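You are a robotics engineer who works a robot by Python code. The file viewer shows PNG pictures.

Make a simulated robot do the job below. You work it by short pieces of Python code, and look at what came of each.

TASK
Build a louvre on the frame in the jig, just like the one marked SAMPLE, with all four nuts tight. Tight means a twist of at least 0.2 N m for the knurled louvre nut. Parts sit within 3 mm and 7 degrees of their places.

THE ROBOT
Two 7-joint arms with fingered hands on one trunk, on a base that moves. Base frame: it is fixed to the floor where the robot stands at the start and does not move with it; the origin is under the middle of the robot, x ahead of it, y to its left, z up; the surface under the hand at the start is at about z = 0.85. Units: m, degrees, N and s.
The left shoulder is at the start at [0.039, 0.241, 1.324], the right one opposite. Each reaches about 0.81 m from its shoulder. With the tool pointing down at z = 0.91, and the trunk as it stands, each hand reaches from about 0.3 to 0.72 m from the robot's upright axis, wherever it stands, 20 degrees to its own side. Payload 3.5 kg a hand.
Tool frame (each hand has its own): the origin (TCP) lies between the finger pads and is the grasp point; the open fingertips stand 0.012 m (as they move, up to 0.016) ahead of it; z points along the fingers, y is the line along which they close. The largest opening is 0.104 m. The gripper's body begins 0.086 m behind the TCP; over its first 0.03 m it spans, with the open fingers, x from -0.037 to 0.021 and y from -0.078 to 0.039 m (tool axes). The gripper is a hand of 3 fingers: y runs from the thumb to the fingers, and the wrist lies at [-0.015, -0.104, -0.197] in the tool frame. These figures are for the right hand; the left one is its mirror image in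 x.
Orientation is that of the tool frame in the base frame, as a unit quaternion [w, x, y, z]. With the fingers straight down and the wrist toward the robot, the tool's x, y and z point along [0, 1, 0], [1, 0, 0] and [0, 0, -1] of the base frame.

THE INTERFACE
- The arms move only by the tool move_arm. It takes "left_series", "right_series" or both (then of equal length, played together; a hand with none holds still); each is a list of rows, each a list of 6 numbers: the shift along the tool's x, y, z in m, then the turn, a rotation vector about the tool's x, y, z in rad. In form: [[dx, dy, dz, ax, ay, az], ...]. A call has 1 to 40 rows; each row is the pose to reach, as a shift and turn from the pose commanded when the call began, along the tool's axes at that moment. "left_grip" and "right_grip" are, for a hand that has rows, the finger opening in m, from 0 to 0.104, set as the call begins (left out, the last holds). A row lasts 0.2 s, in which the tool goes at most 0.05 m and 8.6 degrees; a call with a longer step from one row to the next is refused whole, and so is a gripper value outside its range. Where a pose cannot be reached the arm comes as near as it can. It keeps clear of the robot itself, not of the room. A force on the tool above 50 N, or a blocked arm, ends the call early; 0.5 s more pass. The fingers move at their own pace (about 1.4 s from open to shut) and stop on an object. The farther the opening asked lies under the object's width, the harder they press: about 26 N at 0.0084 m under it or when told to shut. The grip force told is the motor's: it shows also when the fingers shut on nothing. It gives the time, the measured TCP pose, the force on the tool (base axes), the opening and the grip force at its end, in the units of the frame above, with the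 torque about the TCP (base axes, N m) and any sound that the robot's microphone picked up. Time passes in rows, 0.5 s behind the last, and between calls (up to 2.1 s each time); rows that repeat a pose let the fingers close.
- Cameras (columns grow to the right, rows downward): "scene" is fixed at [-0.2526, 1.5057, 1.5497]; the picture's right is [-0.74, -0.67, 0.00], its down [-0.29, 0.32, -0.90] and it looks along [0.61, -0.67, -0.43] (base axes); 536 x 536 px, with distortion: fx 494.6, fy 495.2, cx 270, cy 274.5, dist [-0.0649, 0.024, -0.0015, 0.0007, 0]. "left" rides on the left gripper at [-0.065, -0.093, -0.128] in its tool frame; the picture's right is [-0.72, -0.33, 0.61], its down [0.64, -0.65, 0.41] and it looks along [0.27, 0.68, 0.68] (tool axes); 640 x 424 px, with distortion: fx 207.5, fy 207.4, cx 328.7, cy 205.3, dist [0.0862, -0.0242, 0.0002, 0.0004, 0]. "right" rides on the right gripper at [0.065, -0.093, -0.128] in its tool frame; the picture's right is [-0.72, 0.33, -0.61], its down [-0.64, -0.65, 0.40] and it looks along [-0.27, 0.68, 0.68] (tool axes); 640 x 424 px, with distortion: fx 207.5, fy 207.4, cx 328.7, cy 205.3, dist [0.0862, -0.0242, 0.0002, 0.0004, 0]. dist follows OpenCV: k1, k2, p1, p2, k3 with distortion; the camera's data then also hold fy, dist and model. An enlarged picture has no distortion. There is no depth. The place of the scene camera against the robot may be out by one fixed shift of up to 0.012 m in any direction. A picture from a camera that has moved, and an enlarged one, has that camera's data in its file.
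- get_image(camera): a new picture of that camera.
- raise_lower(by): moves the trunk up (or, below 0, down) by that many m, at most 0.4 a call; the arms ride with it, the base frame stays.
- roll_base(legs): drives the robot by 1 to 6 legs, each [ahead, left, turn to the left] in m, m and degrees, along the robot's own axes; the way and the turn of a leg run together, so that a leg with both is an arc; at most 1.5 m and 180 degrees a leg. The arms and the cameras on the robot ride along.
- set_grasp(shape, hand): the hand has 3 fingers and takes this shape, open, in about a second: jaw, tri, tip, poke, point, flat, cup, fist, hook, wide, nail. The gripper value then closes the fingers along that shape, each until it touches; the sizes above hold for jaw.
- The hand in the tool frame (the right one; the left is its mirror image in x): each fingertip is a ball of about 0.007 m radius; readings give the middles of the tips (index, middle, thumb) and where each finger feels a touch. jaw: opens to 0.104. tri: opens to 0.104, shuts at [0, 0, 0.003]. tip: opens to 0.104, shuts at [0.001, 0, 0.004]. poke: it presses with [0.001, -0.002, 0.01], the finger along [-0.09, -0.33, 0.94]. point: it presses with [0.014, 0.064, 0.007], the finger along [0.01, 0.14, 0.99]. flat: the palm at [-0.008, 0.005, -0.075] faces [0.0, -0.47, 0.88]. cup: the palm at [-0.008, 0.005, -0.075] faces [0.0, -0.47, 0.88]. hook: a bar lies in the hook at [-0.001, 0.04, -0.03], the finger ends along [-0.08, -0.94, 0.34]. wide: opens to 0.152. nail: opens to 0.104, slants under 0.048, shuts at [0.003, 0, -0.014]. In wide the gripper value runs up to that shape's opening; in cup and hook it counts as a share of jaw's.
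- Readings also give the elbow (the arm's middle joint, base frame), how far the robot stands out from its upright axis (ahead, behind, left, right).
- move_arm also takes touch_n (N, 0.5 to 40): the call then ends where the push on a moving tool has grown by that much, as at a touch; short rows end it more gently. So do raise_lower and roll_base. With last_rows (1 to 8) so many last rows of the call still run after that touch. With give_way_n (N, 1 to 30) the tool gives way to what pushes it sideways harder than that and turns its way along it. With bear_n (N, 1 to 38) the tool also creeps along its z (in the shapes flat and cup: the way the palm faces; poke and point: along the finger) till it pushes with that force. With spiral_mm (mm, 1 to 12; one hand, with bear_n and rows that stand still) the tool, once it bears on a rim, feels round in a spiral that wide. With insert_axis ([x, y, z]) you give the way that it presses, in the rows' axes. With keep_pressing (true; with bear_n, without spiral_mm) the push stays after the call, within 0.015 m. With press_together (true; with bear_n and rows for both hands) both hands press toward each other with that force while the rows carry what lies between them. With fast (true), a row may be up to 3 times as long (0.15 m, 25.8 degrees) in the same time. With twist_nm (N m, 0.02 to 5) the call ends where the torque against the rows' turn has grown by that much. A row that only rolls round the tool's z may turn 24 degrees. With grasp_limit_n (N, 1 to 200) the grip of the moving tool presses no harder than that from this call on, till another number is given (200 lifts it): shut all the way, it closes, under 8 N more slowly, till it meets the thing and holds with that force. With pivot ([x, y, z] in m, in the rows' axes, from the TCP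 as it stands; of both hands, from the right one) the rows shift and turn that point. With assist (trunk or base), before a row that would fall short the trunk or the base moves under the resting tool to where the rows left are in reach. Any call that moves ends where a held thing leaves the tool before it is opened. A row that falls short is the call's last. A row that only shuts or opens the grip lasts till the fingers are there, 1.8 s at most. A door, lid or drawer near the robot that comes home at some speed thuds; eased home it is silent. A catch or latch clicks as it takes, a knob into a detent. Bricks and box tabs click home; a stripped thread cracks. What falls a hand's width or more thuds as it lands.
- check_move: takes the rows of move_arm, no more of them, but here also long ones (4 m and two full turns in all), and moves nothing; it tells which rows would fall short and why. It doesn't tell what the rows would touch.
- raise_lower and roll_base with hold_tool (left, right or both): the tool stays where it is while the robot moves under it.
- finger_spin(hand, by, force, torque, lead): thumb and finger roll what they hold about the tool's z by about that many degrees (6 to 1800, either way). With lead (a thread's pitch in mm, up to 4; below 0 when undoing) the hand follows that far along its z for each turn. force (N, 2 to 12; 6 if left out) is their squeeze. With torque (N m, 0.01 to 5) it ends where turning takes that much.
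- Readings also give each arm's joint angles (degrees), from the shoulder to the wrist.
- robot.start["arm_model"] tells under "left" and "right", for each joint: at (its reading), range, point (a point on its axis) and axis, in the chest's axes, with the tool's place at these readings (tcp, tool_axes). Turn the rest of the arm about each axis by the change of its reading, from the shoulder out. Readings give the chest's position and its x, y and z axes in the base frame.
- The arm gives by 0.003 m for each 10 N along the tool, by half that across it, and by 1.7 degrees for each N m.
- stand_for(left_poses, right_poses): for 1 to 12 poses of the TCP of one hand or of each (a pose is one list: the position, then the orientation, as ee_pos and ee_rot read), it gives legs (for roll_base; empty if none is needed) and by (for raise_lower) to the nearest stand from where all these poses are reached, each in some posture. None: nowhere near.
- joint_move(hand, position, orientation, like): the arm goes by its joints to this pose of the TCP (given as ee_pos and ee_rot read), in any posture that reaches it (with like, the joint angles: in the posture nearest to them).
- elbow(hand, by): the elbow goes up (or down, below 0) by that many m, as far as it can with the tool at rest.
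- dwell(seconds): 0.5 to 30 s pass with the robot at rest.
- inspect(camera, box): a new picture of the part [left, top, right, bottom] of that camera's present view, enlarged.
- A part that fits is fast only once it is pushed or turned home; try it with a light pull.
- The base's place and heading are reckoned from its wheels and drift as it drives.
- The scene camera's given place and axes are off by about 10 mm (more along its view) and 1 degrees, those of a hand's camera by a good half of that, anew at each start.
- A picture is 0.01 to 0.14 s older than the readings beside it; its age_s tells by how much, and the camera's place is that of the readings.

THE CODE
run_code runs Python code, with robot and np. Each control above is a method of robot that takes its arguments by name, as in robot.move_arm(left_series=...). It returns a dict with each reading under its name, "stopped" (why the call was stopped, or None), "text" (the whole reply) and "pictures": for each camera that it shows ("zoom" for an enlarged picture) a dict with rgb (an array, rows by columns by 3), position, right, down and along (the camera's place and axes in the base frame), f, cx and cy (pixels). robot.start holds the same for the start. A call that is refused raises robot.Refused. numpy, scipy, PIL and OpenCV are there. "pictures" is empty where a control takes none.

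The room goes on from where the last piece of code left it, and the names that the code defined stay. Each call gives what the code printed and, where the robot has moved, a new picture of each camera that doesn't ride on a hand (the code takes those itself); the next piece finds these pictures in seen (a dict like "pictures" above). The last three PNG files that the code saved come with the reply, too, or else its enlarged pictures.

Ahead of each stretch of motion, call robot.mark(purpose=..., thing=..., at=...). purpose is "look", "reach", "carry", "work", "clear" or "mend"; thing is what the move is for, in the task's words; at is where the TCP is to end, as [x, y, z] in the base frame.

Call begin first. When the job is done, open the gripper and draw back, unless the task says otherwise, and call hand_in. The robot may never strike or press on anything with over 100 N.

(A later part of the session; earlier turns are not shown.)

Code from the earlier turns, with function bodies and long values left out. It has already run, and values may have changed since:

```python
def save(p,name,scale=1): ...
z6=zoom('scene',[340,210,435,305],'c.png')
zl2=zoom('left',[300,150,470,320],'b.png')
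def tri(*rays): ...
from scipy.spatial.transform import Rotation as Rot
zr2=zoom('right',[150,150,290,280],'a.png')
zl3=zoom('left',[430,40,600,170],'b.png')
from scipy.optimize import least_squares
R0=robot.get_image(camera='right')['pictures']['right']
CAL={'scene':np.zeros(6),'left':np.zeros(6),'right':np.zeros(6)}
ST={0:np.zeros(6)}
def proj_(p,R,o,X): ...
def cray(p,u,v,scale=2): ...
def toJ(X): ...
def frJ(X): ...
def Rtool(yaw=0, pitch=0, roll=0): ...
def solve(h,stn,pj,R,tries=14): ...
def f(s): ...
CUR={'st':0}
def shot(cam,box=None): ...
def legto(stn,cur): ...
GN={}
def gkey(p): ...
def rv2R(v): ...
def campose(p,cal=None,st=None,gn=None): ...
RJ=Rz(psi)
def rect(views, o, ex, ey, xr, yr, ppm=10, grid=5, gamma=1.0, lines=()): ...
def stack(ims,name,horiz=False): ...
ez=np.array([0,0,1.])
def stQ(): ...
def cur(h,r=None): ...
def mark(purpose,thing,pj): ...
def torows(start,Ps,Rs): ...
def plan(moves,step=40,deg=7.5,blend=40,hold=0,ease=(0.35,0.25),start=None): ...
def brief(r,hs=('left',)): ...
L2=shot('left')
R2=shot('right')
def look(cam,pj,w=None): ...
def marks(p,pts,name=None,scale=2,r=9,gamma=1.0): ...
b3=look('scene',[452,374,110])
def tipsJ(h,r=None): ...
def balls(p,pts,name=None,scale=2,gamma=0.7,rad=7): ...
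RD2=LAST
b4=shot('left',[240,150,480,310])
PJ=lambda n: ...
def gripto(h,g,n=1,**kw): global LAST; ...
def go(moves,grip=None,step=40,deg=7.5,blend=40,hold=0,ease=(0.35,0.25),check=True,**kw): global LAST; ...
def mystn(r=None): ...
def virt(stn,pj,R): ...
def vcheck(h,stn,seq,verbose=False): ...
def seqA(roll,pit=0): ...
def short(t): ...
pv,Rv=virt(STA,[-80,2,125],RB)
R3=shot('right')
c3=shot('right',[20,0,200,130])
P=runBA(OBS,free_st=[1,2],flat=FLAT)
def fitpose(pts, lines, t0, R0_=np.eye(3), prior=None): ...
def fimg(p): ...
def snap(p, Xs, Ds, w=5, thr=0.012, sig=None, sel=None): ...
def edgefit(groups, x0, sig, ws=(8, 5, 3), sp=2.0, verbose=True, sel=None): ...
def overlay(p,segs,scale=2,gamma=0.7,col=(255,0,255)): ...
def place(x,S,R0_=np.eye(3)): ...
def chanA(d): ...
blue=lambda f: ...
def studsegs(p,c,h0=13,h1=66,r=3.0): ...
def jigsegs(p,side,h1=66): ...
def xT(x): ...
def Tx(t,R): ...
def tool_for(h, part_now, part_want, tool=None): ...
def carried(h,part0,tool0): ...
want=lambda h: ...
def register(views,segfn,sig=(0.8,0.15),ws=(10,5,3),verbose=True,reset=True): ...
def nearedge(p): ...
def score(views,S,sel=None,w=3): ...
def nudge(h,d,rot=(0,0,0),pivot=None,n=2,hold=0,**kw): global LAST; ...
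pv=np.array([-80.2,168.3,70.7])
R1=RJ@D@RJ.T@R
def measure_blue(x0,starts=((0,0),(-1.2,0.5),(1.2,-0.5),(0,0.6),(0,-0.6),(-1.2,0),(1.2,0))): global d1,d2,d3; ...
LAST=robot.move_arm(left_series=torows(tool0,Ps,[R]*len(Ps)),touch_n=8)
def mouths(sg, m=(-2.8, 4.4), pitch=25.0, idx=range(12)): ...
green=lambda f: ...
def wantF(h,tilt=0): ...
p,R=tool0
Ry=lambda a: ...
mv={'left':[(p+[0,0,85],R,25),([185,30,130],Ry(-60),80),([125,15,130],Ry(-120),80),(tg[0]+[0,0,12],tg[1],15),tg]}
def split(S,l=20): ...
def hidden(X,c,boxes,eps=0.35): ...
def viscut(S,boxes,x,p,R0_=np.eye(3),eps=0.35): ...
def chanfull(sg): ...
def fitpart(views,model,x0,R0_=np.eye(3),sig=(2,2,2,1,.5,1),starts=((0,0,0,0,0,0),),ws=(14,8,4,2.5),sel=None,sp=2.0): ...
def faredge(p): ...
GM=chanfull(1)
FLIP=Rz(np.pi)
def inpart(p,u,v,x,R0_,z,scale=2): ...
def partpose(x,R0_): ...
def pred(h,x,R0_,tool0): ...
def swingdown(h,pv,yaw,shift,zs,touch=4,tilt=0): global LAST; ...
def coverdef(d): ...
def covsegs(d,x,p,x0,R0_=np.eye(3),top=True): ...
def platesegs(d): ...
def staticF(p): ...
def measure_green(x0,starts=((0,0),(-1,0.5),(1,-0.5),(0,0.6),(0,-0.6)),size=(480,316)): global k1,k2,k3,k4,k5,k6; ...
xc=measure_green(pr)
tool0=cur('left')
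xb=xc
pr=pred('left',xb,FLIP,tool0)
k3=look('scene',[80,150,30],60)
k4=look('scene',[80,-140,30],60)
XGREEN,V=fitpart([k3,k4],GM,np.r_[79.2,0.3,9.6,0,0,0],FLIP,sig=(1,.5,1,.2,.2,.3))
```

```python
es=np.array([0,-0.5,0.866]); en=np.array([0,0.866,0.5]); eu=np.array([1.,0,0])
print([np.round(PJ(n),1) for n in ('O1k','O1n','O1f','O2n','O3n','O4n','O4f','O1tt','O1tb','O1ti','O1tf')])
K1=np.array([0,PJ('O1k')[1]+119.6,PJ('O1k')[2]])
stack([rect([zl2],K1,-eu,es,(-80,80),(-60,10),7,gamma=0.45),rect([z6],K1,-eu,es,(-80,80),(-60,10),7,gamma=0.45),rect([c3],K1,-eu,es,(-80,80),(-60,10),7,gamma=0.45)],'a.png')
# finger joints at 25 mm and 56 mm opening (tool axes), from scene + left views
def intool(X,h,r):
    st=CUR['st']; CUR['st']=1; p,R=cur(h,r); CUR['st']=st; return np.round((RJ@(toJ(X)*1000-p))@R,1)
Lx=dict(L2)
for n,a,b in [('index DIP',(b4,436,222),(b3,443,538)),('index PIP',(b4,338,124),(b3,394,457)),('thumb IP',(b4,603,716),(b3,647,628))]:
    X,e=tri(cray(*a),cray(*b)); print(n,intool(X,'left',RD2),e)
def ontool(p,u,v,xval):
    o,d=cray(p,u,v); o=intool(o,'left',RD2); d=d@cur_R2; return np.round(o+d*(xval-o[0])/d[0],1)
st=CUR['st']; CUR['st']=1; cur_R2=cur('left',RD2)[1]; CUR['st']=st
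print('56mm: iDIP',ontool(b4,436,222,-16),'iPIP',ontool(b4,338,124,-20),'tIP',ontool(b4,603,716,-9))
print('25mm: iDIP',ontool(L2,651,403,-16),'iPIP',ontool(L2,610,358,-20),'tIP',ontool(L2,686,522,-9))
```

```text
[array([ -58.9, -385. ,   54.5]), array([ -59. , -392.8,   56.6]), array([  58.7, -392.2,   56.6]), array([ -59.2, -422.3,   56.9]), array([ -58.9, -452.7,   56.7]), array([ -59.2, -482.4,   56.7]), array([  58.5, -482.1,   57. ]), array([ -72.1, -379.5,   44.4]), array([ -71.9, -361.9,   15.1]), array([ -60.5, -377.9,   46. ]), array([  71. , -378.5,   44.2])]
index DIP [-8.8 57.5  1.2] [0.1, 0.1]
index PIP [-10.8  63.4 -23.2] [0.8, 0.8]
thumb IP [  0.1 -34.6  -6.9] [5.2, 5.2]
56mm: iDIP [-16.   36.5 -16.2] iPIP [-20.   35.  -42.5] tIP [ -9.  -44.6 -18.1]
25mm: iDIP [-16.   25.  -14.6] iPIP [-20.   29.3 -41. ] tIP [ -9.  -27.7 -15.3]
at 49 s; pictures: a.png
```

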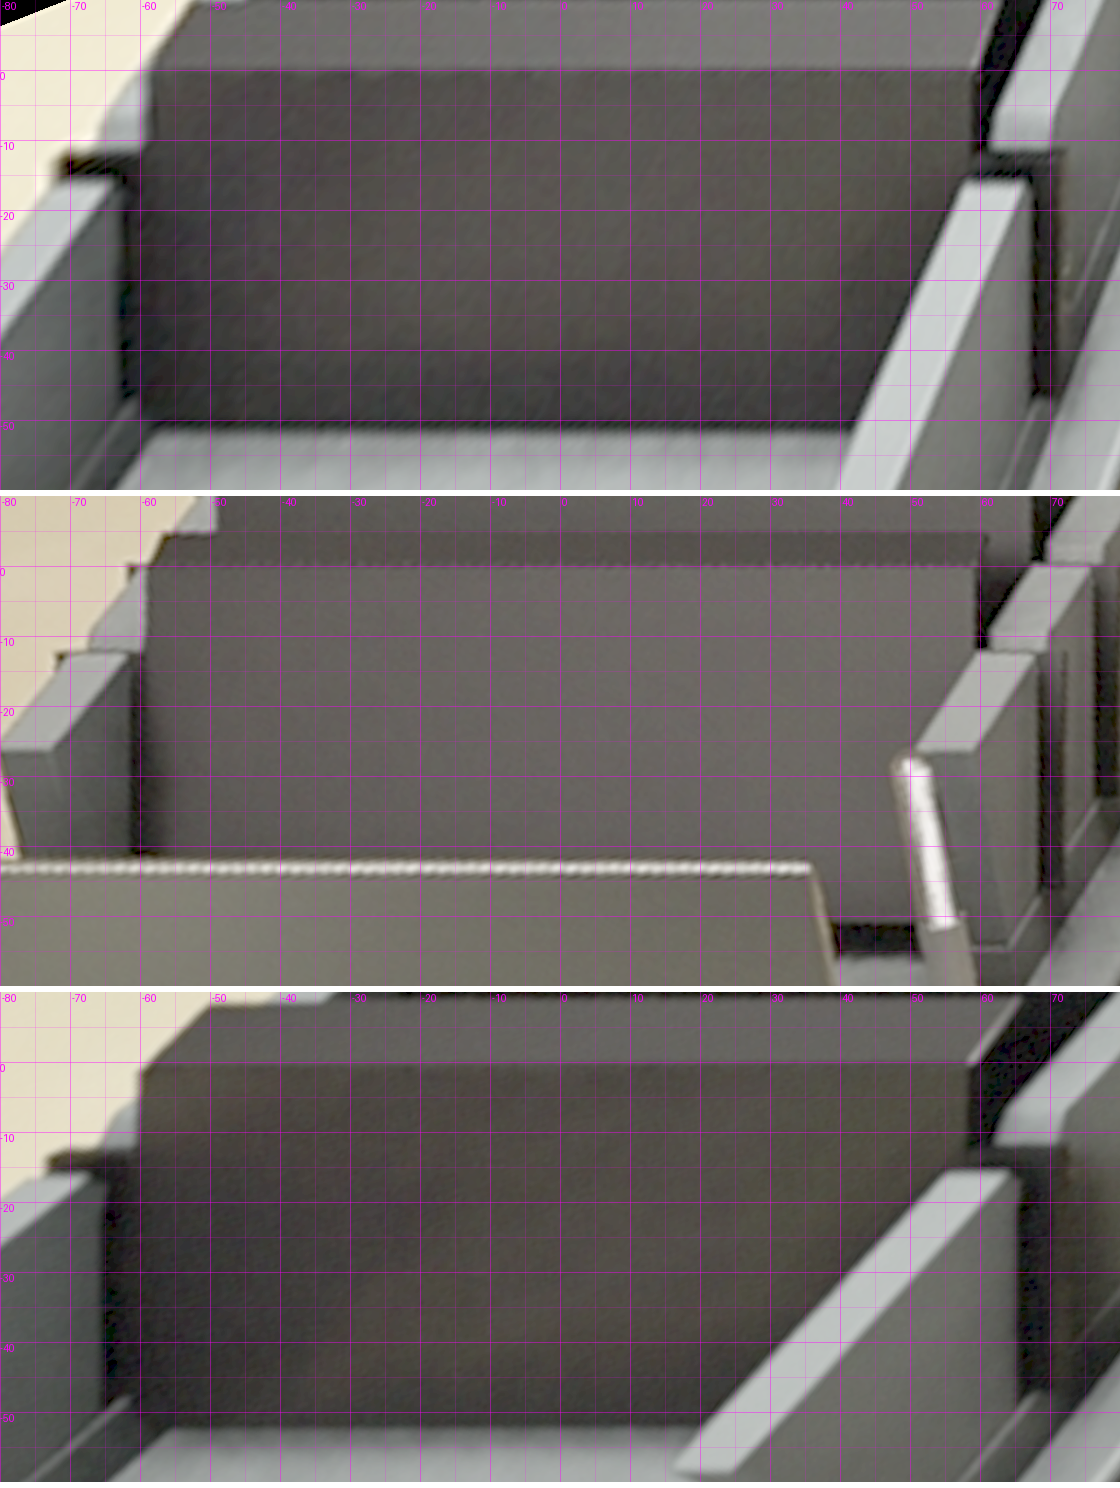

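```python
f1=look('scene',[80,0,55],45); f2=shot('left',[270,150,390,290])
tl=tipsJ('left'); balls(f1,tl,'a.png'); balls(f2,tl,'b.png'); RD5=LAST
```

```text
at 49 s; pictures: a.png, b.png
```

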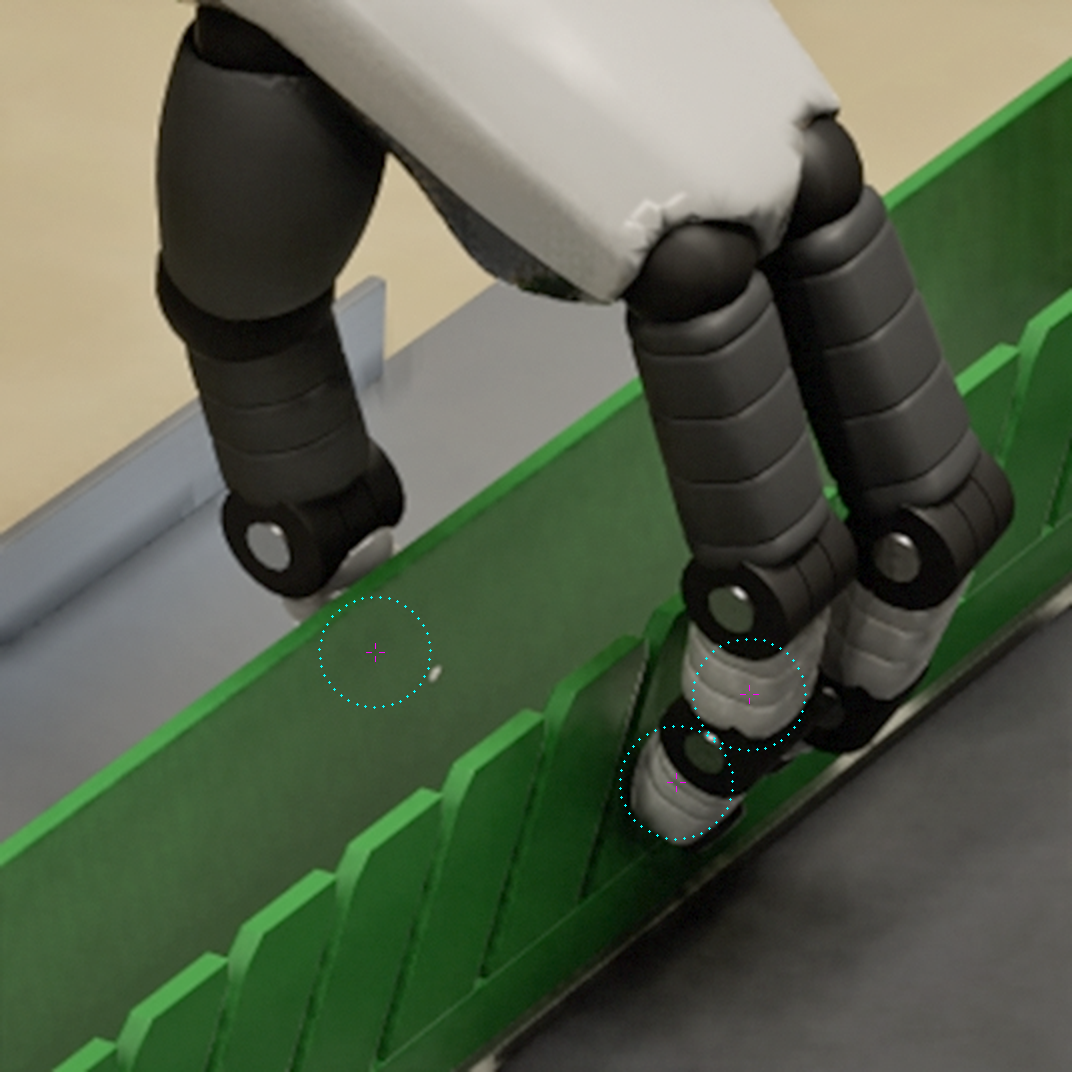

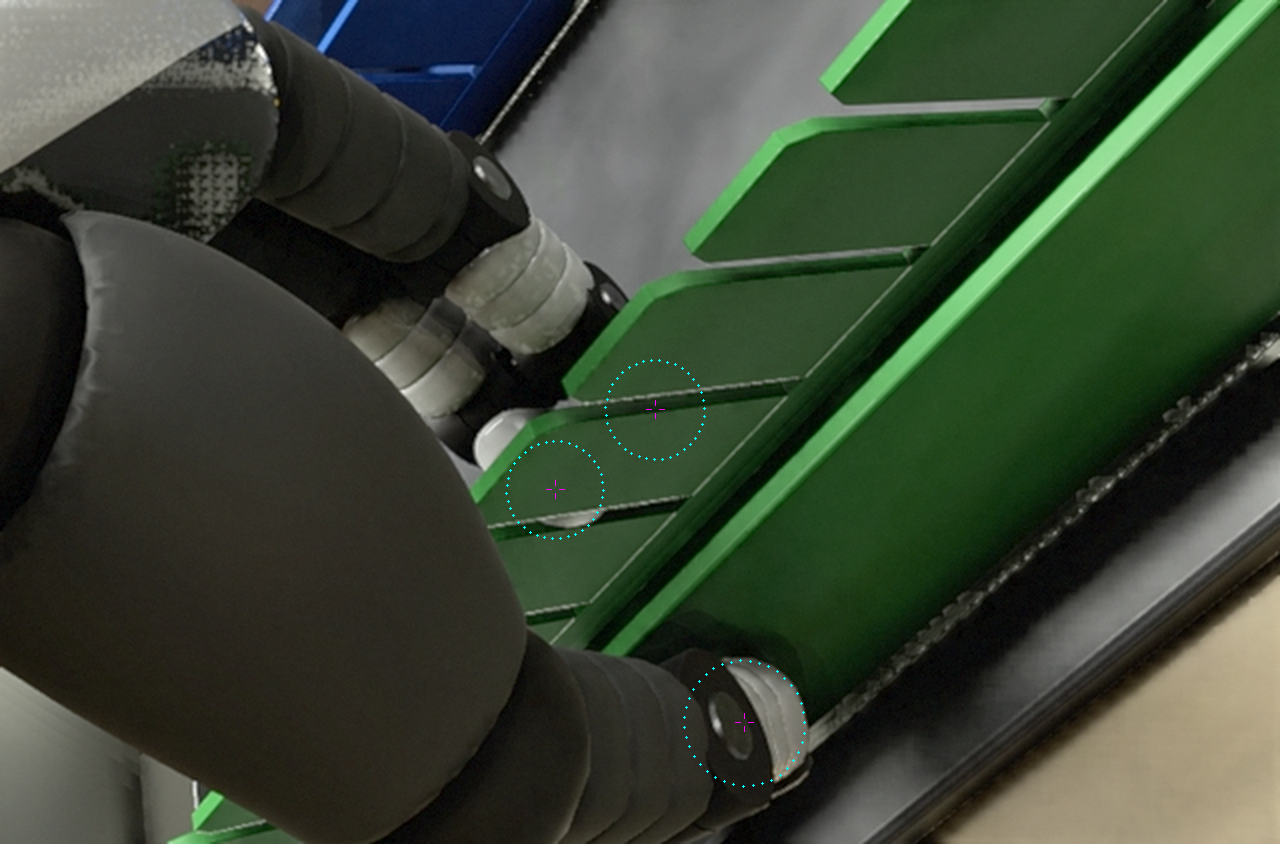

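```python
def intool(X,h,r=None):
    p,R=cur(h,r); return np.round((RJ@(toJ(X)*1000-p))@R,1)
for n,a,b in [('index DIP',(f2,613,302),(f1,705,752)),('index PIP',(f2,492,178),(f1,730,608)),('thumb IP',(f2,731,725),(f1,267,546))]:
    X,e=tri(cray(*a),cray(*b)); print(n,intool(X,'left'),e)
print(LAST['left_fingertips'])
```

```text
index DIP [-14.3  31.1  -8.6] [0.4, 0.4]
index PIP [-16.8  37.1 -33.4] [0.3, 0.3]
thumb IP [ -8.3 -34.6 -16.2] [0.4, 0.4]
[[-0.0074, 0.0223, 0.0038], [0.0117, 0.0222, 0.0026], [-0.0006, -0.025, 0.0026]]
at 49 s; pictures: none, as the robot has not moved
```

```python
RBL=Rtool(-90,-26,0); print(np.round(RBL.T@RJ,2))
def seqB():
    o=[([80,0,130],Rtool(-180,0,10)),([40,-200,140],Rtool(-130,-10,5))]
    for vr,vs in ((-595,125),(-265,-148),(-505,-125),(-355,50)):
        o+=[([0,vr-30,115],RBL),([0,vr+2,50],RBL),([0,vr-30,115],RBL),([0,vs-35,120],RBL),([0,vs+2,54],RBL),([0,vs-35,120],RBL)]
    return o[2:]
for hd in (-10,-25,-40):
    for u in (-380,-420):
        print(hd,u,[short(vcheck('left',(u,v,hd),seqB())) for v in (-360,-400,-440,-480)])
for stn in [(-400,-420,-25,0),(-380,-400,-35,0),(-380,-440,-15,0)]:
    print(stn,[f(solve('left',stn,pj,RBL,10)) for pj in ([0,-625,115],[0,-593,50],[0,-263,50],[0,127,54])])
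```

```text
[[ 1.    0.    0.  ]
 [ 0.   -0.9  -0.44]
 [-0.    0.44 -0.9 ]]
Traceback (most recent call last):
  File "code63", line 10, in <module>
    print(hd,u,[short(vcheck('left',(u,v,hd),seqB())) for v in (-360,-400,-440,-480)])
                      ~~~~~~^^^^^^^^^^^^^^^^^^^^^^^^
  File "code27", line 9, in vcheck
    Ps,Rs=zip(*[virt(stn,pj,R) for pj,R in seq]); c=robot.check_move(**{h+'_series':torows(cur(h),Ps,Rs)})
                                                    ~~~~~~~~~~~~~~~~^^^^^^^^^^^^^^^^^^^^^^^^^^^^^^^^^^^^^^
Refused: row 22 goes too far
at 49 s; pictures: scene
```

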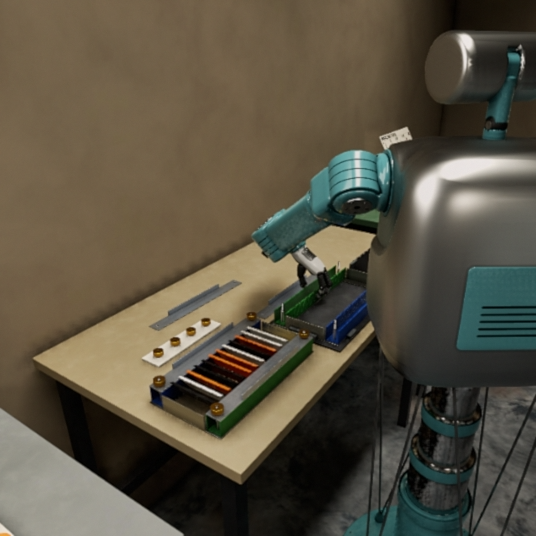

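```python
def seqB():
    o=[]
    for vr,vs in ((-595,125),(-265,-148)):
        o+=[([0,vr-30,115],RBL),([0,vr+2,50],RBL),([0,vr-30,115],RBL),([0,vs-35,120],RBL),([0,vs+2,54],RBL),([0,vs-35,120],RBL)]
    return o
for hd in (-10,-25,-40):
    for u in (-380,-420):
        print(hd,u,[short(vcheck('left',(u,v,hd),seqB())) for v in (-360,-400,-440,-480)])
for stn in [(-400,-420,-25,0),(-380,-400,-35,0),(-380,-440,-15,0)]:
    print(stn,[f(solve('left',stn,pj,RBL,10)) for pj in ([0,-625,115],[0,-593,50],[0,-263,50],[0,127,54])])
```

```text
-10 -380 ['1,2,3:at its e041', '3:at its e006', 'ok', 'ok']
-10 -420 ['1,2,3,4:at its e059', '1,2,3:at its e021', 'ok', 'ok']
-25 -380 ['ok', 'ok', 'ok', 'ok']
-25 -420 ['ok', 'ok', 'ok', 'ok']
-40 -380 ['ok', 'ok', 'ok', 'ok']
-40 -420 ['ok', 'ok', 'ok', 'ok']
(-400, -420, -25, 0) [(29, [73, 6, -87, 72, 70, -74, 2]), (33, [70, 10, -95, 73, 70, -64, 3]), (25, [13, 62, -37, 119, 57, -73, -22]), (44, [-16, 103, -57, 77, -12, 36, 44])]
(-380, -400, -35, 0) [(37, [87, 14, -108, 84, 82, -60, 18]), (42, [71, 19, -98, 85, 67, -63, 16]), (15, [9, 78, -48, 129, 53, -57, -3]), (41, [14, 106, -102, 84, 12, 31, 21])]
(-380, -440, -15, 0) [(15, [58, -8, -66, 68, 48, -89, -10]), (21, [52, -2, -70, 69, 47, -81, -12]), (28, [40, 60, -67, 116, 61, -69, -22]), (55, [35, 92, -78, 73, -57, 50, 70])]
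at 49 s; pictures: scene
```

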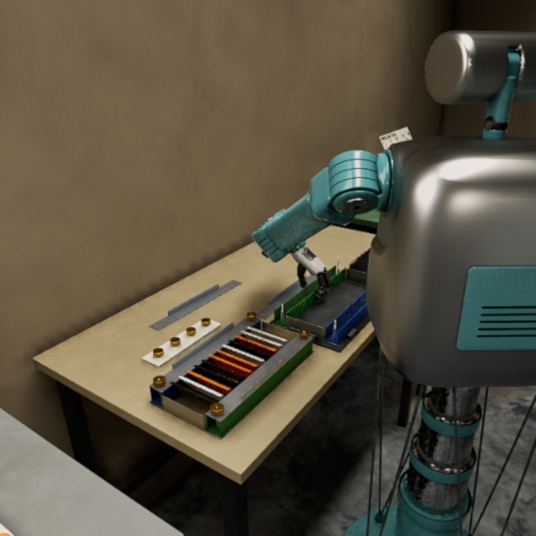

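```python
print('green table corner',toJ(tri(cray(R2,729,202),cray(R3,588,2),cray(R1,793,287))[0])*1000, 'yellow',toJ(tri(cray(R0,962,772),cray(R3,805,270))[0])*1000,'die post',toJ(tri(cray(R0,1040,738),cray(R3,838,248))[0])*1000)
STB=(-415,-420,-25)
p,R=cur('left'); pv,Rv=virt(STB,[0,-632,125],RBL); print(pv)
mv={'left':[(p+[0,0,85],R,40),(pv,Rv)]}
print(robot.check_move(**plan(mv))['text'])
mark('carry','green channel',p+[1.5,0,0])
nudge('left',[1.8,0,0],n=1)
mark('clear','green channel',p+[0,0,85])
gripto('left',0.058)
p,R=cur('left')
r=go({'left':[(p+[0,0,90],R,40),(pv,Rv)]})
```

```text
Traceback (most recent call last):
  File "code65", line 2, in <module>
    print('green table corner',toJ(tri(cray(R2,729,202),cray(R3,588,2),cray(R1,793,287))[0])*1000, 'yellow',toJ(tri(cray(R0,962,772),cray(R3,805,270))[0])*1000,'die post',toJ(tri(cray(R0,1040,738),cray(R3,838,248))[0])*1000)
                                                                       ~~~~^^^^^^^^^^^^
  File "code7", line 28, in cray
    R,o=campose(p); q=dict(p); q['position']=o; q['right'],q['down'],q['along']=R.T
        ~~~~~~~^^^
  File "code17", line 8, in campose
    R=np.column_stack([p['right'],p['down'],p['along']]); U,_,Vt=np.linalg.svd(R); p['_R']=U@Vt; p['_k']=gkey(p)
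                       ~^^^^^^^^^
IndexError: only integers, slices (`:`), ellipsis (`...`), numpy.newaxis (`None`) and integer or boolean arrays are valid indices
at 49 s; pictures: none, as the robot has not moved
```

```python
for n,a,b in [('corner',(R2,729,202),(R3,588,2)),('yellow',(R0,962,772),(R3,805,270)),('die',(R0,1040,738),(R3,838,248)),('near corner',(R0,778,768),(R3,728,302))]:
    X,e=tri(cray(*a),cray(*b)); print(n,np.round(toJ(X)*1000),e)
STB=(-415,-420,-25)
p,R=cur('left'); pv,Rv=virt(STB,[0,-632,125],RBL); print(pv)
mv={'left':[(p+[0,0,90],R,40),(pv,Rv)]}
print(robot.check_move(**plan(mv))['text'])
```

```text
corner [ 535. -819.  -11.] [1.2, 1.2]
yellow [  -82. -1098.    20.] [0.4, 0.4]
die [   15. -1424.    11.] [5.9, 5.9]
near corner [-133. -821.  -26.] [6.4, 6.4]
[-160.7454 -162.4538  125.    ]
every row is in reach
left fingertips at the last pose, as now bent (base frame): [[0.336, 0.258, 0.96], [0.352, 0.251, 0.961], [0.357, 0.294, 0.982]]
at 49 s; pictures: scene
```

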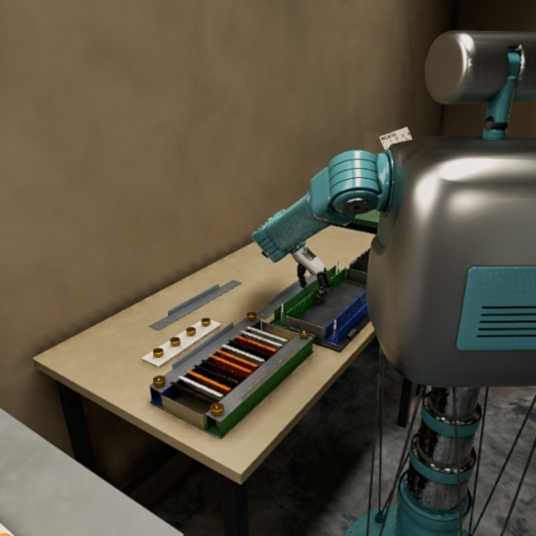

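```python
mark('carry','green channel',p+[1.5,0,0])
nudge('left',[1.8,0,0],n=1)
mark('clear','green channel',p+[0,0,90])
gripto('left',0.058)
p,R=cur('left')
mark('reach','white blade',[0,-600,52])
r=go({'left':[(p+[0,0,90],R,40),(pv,Rv)]})
leg=legto(STB,LAST['robot x, y, heading']); print(leg)
LAST=robot.roll_base(legs=[leg]); CUR['st']=3; ST[3]=ST[2].copy(); brief(LAST,['left','right']); print(mystn())
L5=shot('left'); R5=shot('right'); save(L5,'a.png',2); save(R5,'b.png',1)
```

```text
t 49.8 stopped: None
left J [79.2 -2.1 34.1] F [-1.3  1.5  1.5] T [-0.05  0.06  0.01] w 0.0323 g 20.2 q [46.5, 31.2, -40.7, 52.3, 84.7, -91.5, -122.7]
  | left_touch: [[-0.0075, 0.0178, 0.0037], [0.0111, 0.0186, 0.0031], [0.0007, -0.0211, 0.0027]]
  | left joints allow a turn about the tool's z of: [70.0, -180.0]
t 51.6 stopped: None
left J [79.5 -1.4 33. ] F [-0.3  1.1  0.5] T [ 0.01 -0.   -0.03] w 0.0569 g 0.1 q [46.3, 31.2, -40.6, 52.6, 84.6, -91.3, -122.5]
  | left_mean force: [-0.16, -0.03, 0.61]
  | right_mean force: [0.02, 0.23, -0.06]
  | left joints allow a turn about the tool's z of: [70.0, -180.0]
t 54.6 stopped: None
left J [-159.6 -163.3  124.9] F [0.1 0.3 0. ] T [ 0.   -0.03  0.  ] w 0.0569 g 0.1 q [59.0, -2.3, -57.8, 65.0, 47.0, -89.8, -12.1]
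  | left joints allow a turn about the tool's z of: [30.0, -100.0]
target [ 0.1424 -0.026 ] -15.054416685307773
[0.4241572406486768, -0.509306635239459, 31.345583314692227]
t 58.5 stopped: None
left J [  -1.9 -613.   123.8] F [ 0.7 -0.6  0.9] T [ 0.07  0.01 -0.03] w 0.0569 g 0.0 q [58.9, -2.2, -57.8, 65.2, 47.0, -89.8, -12.2]
right J [-139.4 -811.1  206.1] F [-0.8  0.   0.8] T [ 0.03 -0.02 -0.01] w 0.1037 g 0.1 q [22.3, 39.7, -17.9, 130.8, 29.3, -96.8, 36.9]
(np.float64(-420.44520791758094), np.float64(-399.04814697311565), np.float64(-24.845583314692227))
at 58 s; pictures: scene, a.png, b.png
```

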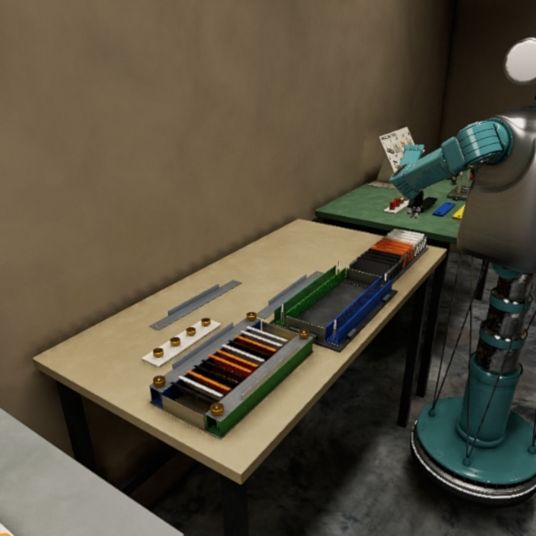

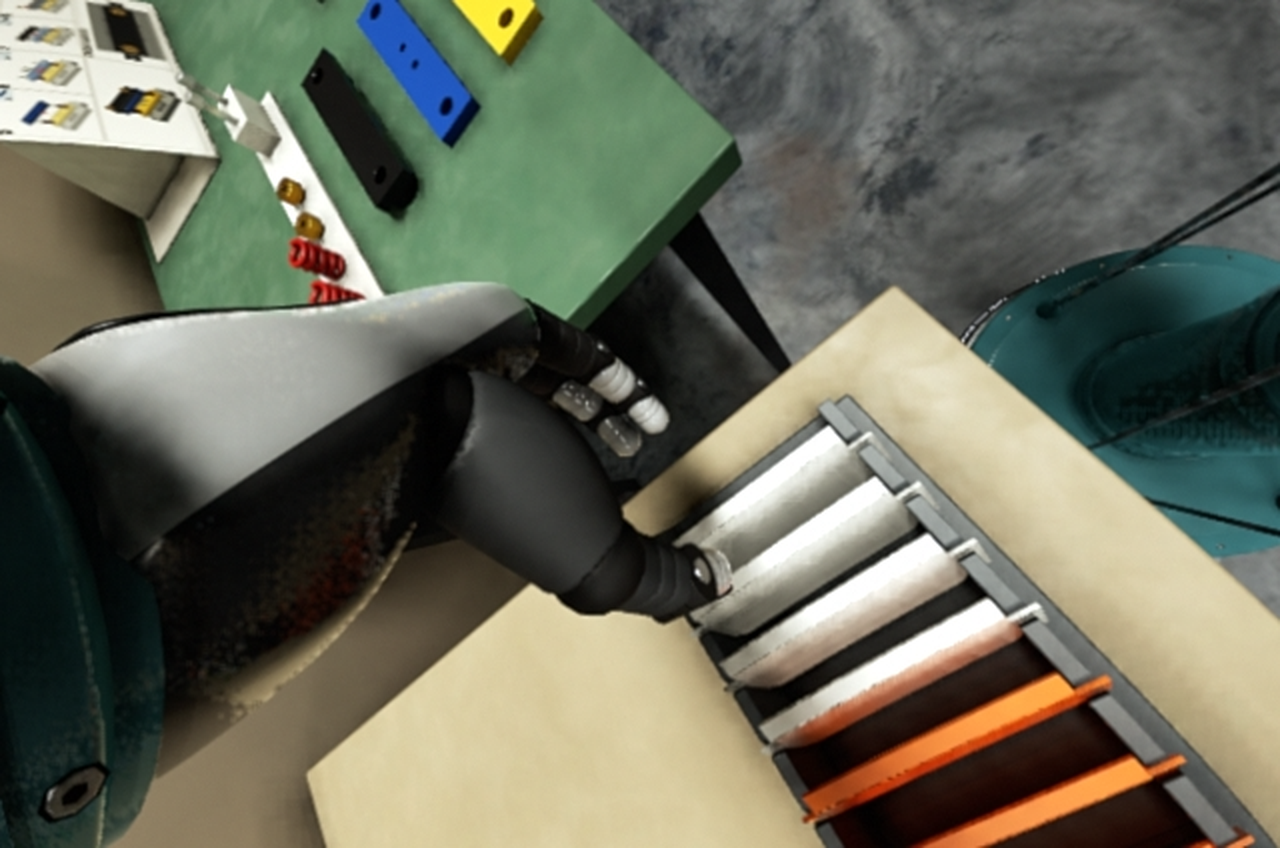

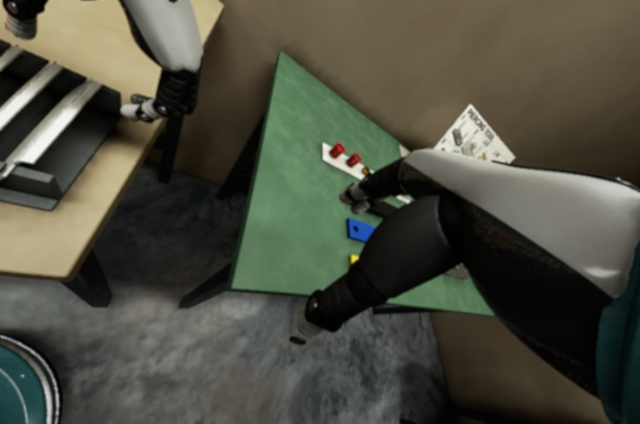

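```python
m1=shot('left',[380,190,600,400]); m2=shot('right',[0,0,210,215]); m3=shot('left',[340,300,500,424])
kn=lambda k,u: [u,PJ('O1n')[1]+(4-k)*29.9,56.7]
marks(m1,[kn(k,-59) for k in range(6,12)]+[kn(k,58.6) for k in range(6,12)],'a.png',gamma=1.2); marks(m2,[kn(k,-59) for k in range(6,12)]+[kn(k,58.6) for k in range(6,12)],'b.png',gamma=0.8)
```

```text
at 58 s; pictures: a.png, b.png
```

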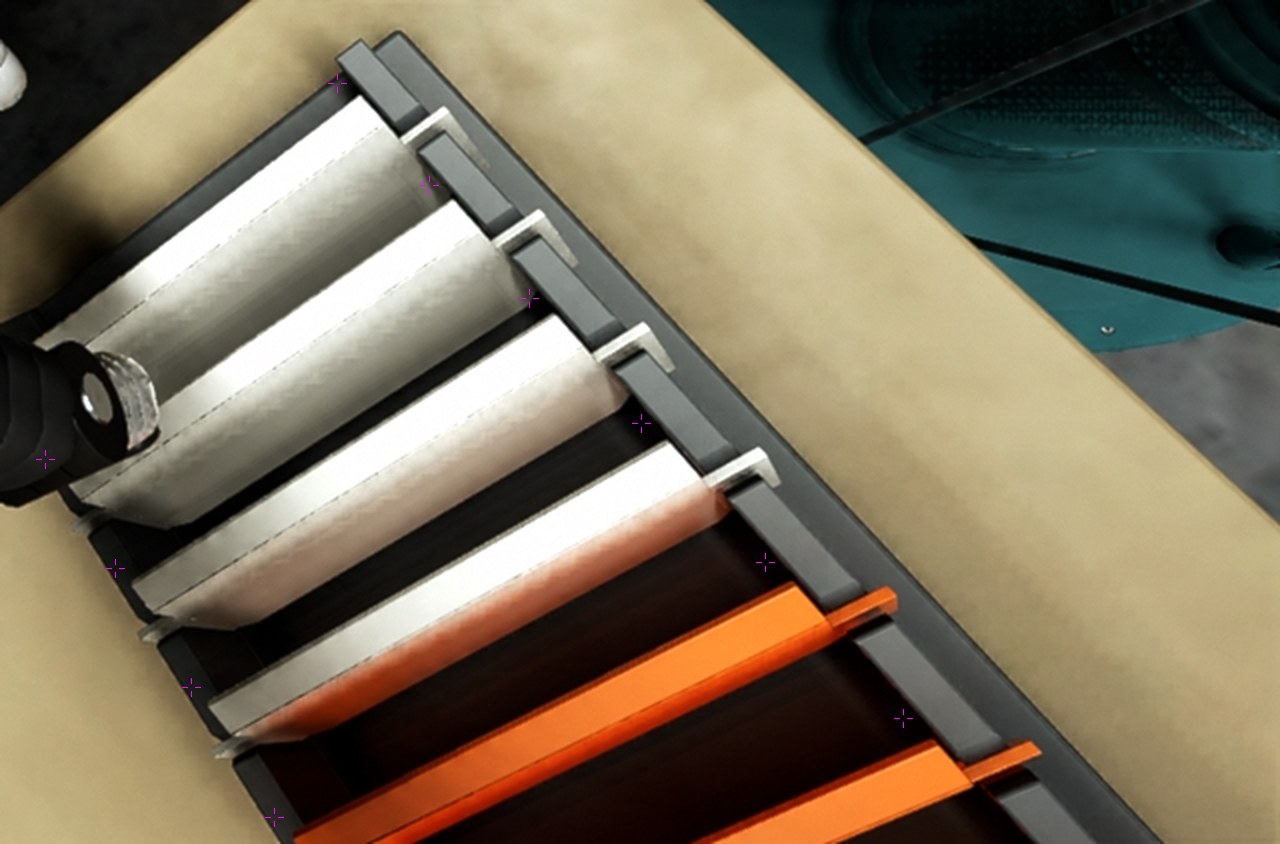

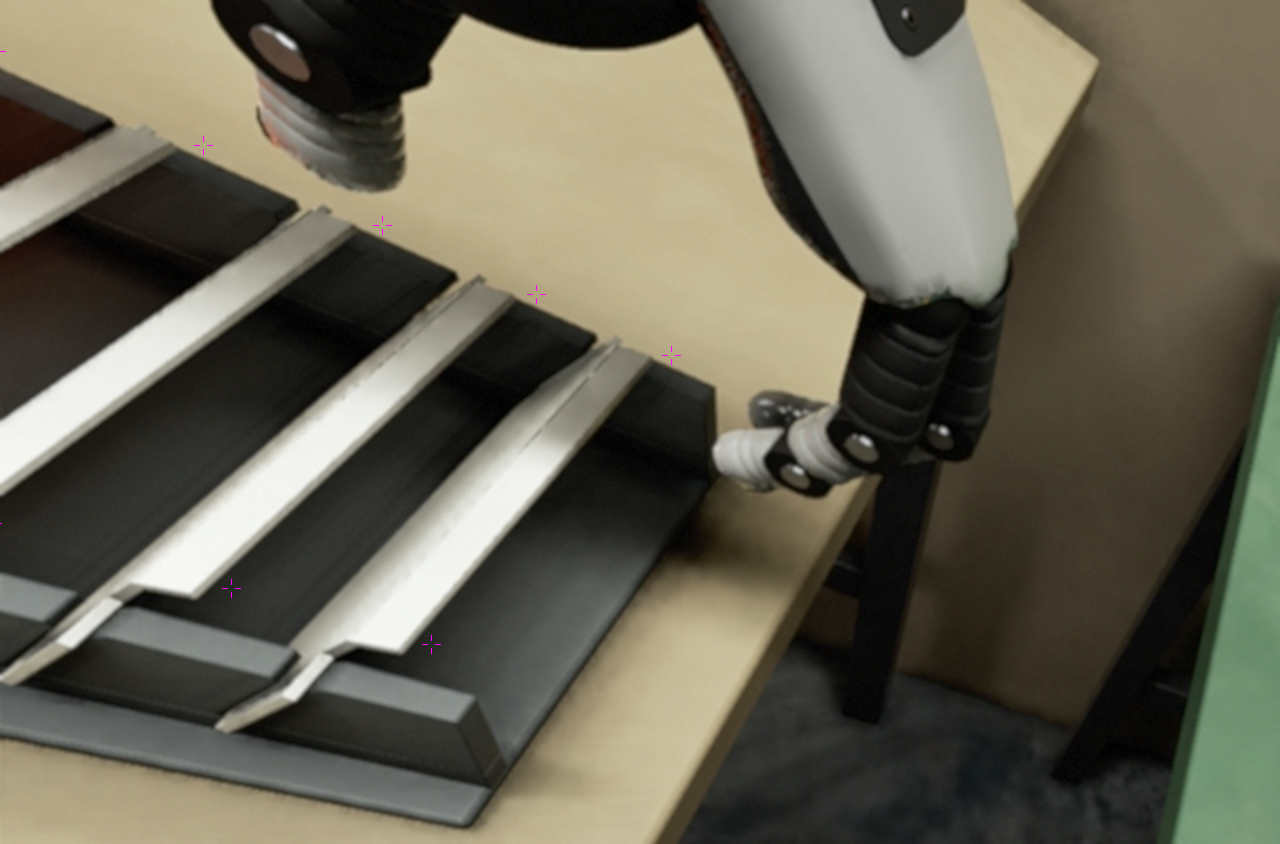

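```python
def fitstation(st,obs,free={},sg=(0.15,0.0007)):
    # obs: (view,u,v,name or J point); names in `free` are points also seen in older views
    gs=sorted({gkey(o[0]) for o in obs if o[0]['cam']!='scene' and o[0]['st']==st}); names=list(free)
    x0=np.concatenate([ST[st][[2,3,4]]]+[np.zeros(6) for g in gs]+[frJ(np.array(free[n])/1000) for n in names]); k=3+6*len(gs)
    def un(x):
        s=dict(ST); s[st]=np.array([0,0,x[0],x[1],x[2],0]); g=dict(GN); g.update({q:x[3+6*i:9+6*i] for i,q in enumerate(gs)}); return s,g,dict(zip(names,x[k:].reshape(-1,3)))
    def res(x):
        s,g,X=un(x); o=[]
        for p,u,v,n in obs:
            Y=(X[n] if n in X else P[n]) if isinstance(n,str) else frJ(np.array(n,float)/1000)
            o+=list(((proj_(p,*campose(p,CAL,s,g),Y)[0]+0.5)*2-0.5-[u,v])/1.5)
        for q in gs: o+=list(g[q][:3]/np.radians(sg[0]))+list(g[q][3:]/sg[1])
        return np.array(o)
    r=least_squares(res,x0,loss='soft_l1',x_scale=0.001); s,g,X=un(r.x); ST.update(s); GN.update(g); P.update(X)
    print('res',np.round(r.fun[:2*len(obs)]*1.5).astype(int)); print(ST[st],[ (q[0],np.round(np.degrees(g[q][:3]),2),np.round(g[q][3:]*1000,1)) for q in gs])
ob=[(m1,936,741,'O3n'),(m1,795,585,'O4n'),(m1,295,833,'O4f'),(m1,670,443,'W1n'),(m1,209,706,'W1f'),(m1,555,316,'W2n'),(m1,133,585,'W2f'),(m1,454,201,'W3n'),(m1,360,96,'W4n'),
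(m2,403,650,'W4n'),(m2,652,359,'W4f'),(m2,195,594,'W3n'),(m2,514,296,'W3f'),(m2,356,227,'W2f'),(m2,176,146,'W1f'),(m2,1098,63,'Tfm'),(L5,307,773,'Tfm'),
(z6,857,358,'W1n'),(z6,510,289,'W1f'),(z6,888,330,'W2n'),(z6,543,263,'W2f'),(z6,918,303,'W3n'),(z6,577,238,'W3f'),(z6,948,277,'W4n'),(z6,610,212,'W4f'),(zl3,1115,76,'W1n'),(zl3,579,58,'W1f'),(zr2,1061,767,'W1n'),(zr2,1204,361,'W1f'),(zr2,1172,822,'W2n')]
fr={'W%d%s'%(i,e):kn(7+i,u) for i in (1,2,3,4) for e,u in (('n',-59),('f',58.6))}
fitstation(3,ob,fr); print({n:np.round(PJ(n),1) for n in fr}); print(cur('left')[0],cur('right')[0])
stack([rect([m2],[-59,0,0],[0,-1,0],ez,(555,615),(30,65),18,gamma=0.6),rect([m2],[-72,0,0],[0,-1,0],ez,(555,615),(10,50),18,gamma=0.6)],'a.png')
```

```text
res [-1  1  1 -1  0  4  0  0  0 -1  0 -1  0  1  0  0  0 -1  0  0  0 -1  0  0  0  0  0  0  0  0  0  0  0  0  0  0  0 -1  0  0  1  1  0  0  0  0 -1  0  0
  1  0 -1  1  0 -1  0 -1 -2  0 -1]
[ 0.      0.     -0.0117 -0.0037 -0.002   0.    ] [('left', array([-0.04, -0.04, -0.01]), array([-0.5, -0.5, -0.7])), ('right', array([ 0.14, -0.08,  0.26]), array([-0. , -0.5, -0.6]))]
{'W1n': array([ -59.1, -512.3,   57.1]), 'W1f': array([  59. , -512.2,   57.3]), 'W2n': array([ -59. , -542.4,   57.3]), 'W2f': array([  59. , -541.8,   57. ]), 'W3n': array([ -59. , -572.1,   57.3]), 'W3f': array([  59.1, -571.8,   57.1]), 'W4n': array([ -58.9, -602.3,   57.2]), 'W4f': array([  58.8, -602. ,   57.2])}
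[   0.0328 -617.8563  123.7845] [-136.6705 -816.4188  206.0845]
at 58 s; pictures: a.png
```

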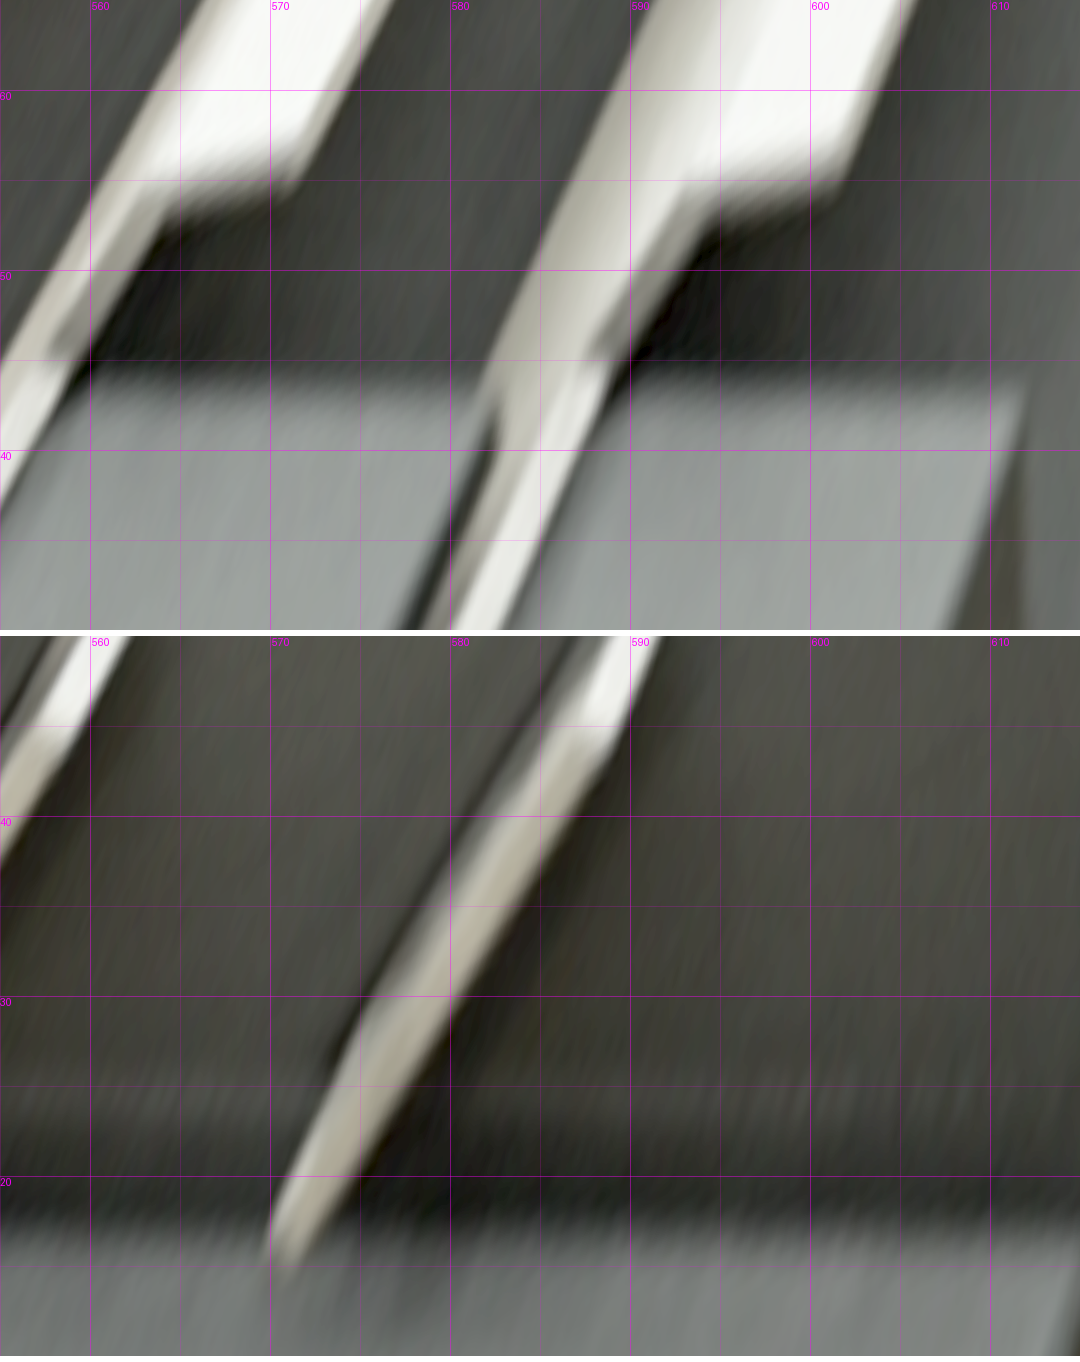

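```python
TH=30.8
def Rx(a): return rv2R([np.radians(a),0,0])
RBd=Rx(TH)
def rackknee(k): return np.array([-0.1,-593.3+(11-k)*29.93,54.8])
# tracking of the commanded pose (J mm, J axes)
class Track:
    def __init__(s,h): s.h=h; s.reset()
    def meas(s): p,R=cur(s.h); return p,RJ.T@R
    def reset(s): s.M=s.meas(); s.H=[(s.M,s.meas(),0.6)]
    def now(s): return s.M[0],RJ@s.M[1]
    def step(s,row,w=1.0):
        p,R=s.M; s.M=(p+R@np.array(row[:3])*1000,R@rv2R(row[3:])); s.H=s.H[-60:]+[(s.M,s.meas(),w)]
        c=s.M[0]; A=[];b=[]
        for (pc,Rc),(pm,Rm),w_ in s.H:
            d=pc-c; K=np.array([[0,d[2],-d[1]],[-d[2],0,d[0]],[d[1],-d[0],0]])
            A+=[w_*np.c_[np.eye(3),K]/1.2,w_*np.c_[np.zeros((3,3)),np.eye(3)]/np.radians(0.4)]; b+=[w_*(pm-pc)/1.2,w_*Rot.from_matrix(Rm@Rc.T).as_rotvec()/np.radians(0.4)]
        e=np.linalg.lstsq(np.vstack(A),np.concatenate(b),rcond=None)[0]; D=rv2R(e[3:]); T=lambda m:(c+e[:3]+D@(m[0]-c),D@m[1])
        s.H=[(T(a),m,w_) for a,m,w_ in s.H]; s.M=T(s.M)
    def err(s): m=s.meas(); return np.r_[m[0]-s.M[0],np.degrees(Rot.from_matrix(m[1]@s.M[1].T).as_rotvec())]
TK=Track('left')
def run(rows,grip=None,w=1.0,quiet=False,check=False,**kw):
    global LAST
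    a={'left_series':rows}
    if check:
        t=robot.check_move(**a)['text']
        if not t.startswith('every row is in reach'): raise RuntimeError(t)
    if grip is not None: a['left_grip']=grip
    LAST=robot.move_arm(**a,**kw)
    if LAST['stopped'] or kw.get('bear_n') or 'short' in LAST['text']: TK.reset(); print('STOP/RESET',LAST['stopped'])
    else: TK.step(rows[-1],w)
    Q,_=stQ(); F=(Q@LAST['left_wrist_force'])@RJ
    if not quiet: print('t',LAST['t'],'J',np.round(cur('left')[0],1),'err',np.round(TK.err(),1),'F',np.round(F,1),'w',LAST['left_width'],'g',LAST['left_grip_force'],'touch',len(LAST.get('left_touch') or []),[l for l in LAST['text'].split('\n') if 'sound' in l or 'heard' in l or 'short' in l or 'left the' in l])
    return LAST
def flow(wps,grip=None,step=42,deg=7.5,blend=40,hold=0,ease=(0.35,0.25),**kw):
    return run(plan({'left':wps},step,deg,blend,hold,ease,start={'left':TK.now()})['left_series'],grip,check=True,**kw)
def rel_rows(ds,R=None):
    p,R0_=TK.now(); return torows((p,R0_),[p+np.array(d,float) for d in ds],[R0_ if R is None else R]*len(ds))
RBL=Rtool(-90,-27,0)
GR=np.array([0,-1.3,-1.8])      # TCP in blade axes at the pinch
def approach(k,bias=np.zeros(3)):
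    c=rackknee(k)+RBd@GR-bias
    return [(c+RBd@[0,-6,38],RBL,22),(c+RBd@[0,-4.5,12],RBL,5),(c,RBL)]
mark('reach','white blade',approach(11)[-1][0])
flow(approach(11),0.015,step=14,ease=(0.3,0.3)); print(approach(11)[-1][0],LAST['left_fingertips'])
n1=look('right',[0,-593,55],130); n2=look('left',[-10,-590,48],190)
tl=tipsJ('left'); balls(n1,tl,'a.png'); balls(n2,tl,'b.png')
print((tl-rackknee(11))@RBd)
```

```text
t 60.4 J [   0.6 -594.    53.7] err [ 0.1 -0.1  0.3 -0.  -0.  -0.1] F [-0.6 -0.4  0.4] w 0.015 g 0.1 touch 0 []
[  -0.1    -593.495    52.5882] [[-0.006, 0.0147, 0.0046], [0.0115, 0.0145, 0.0042], [0.0, -0.0147, 0.003]]
[[ -5.341  -16.1438  -4.2162]
 [ 12.1576 -15.9466  -3.758 ]
 [  0.7103  13.2869  -4.5865]]
at 60 s; pictures: scene, a.png, b.png
```

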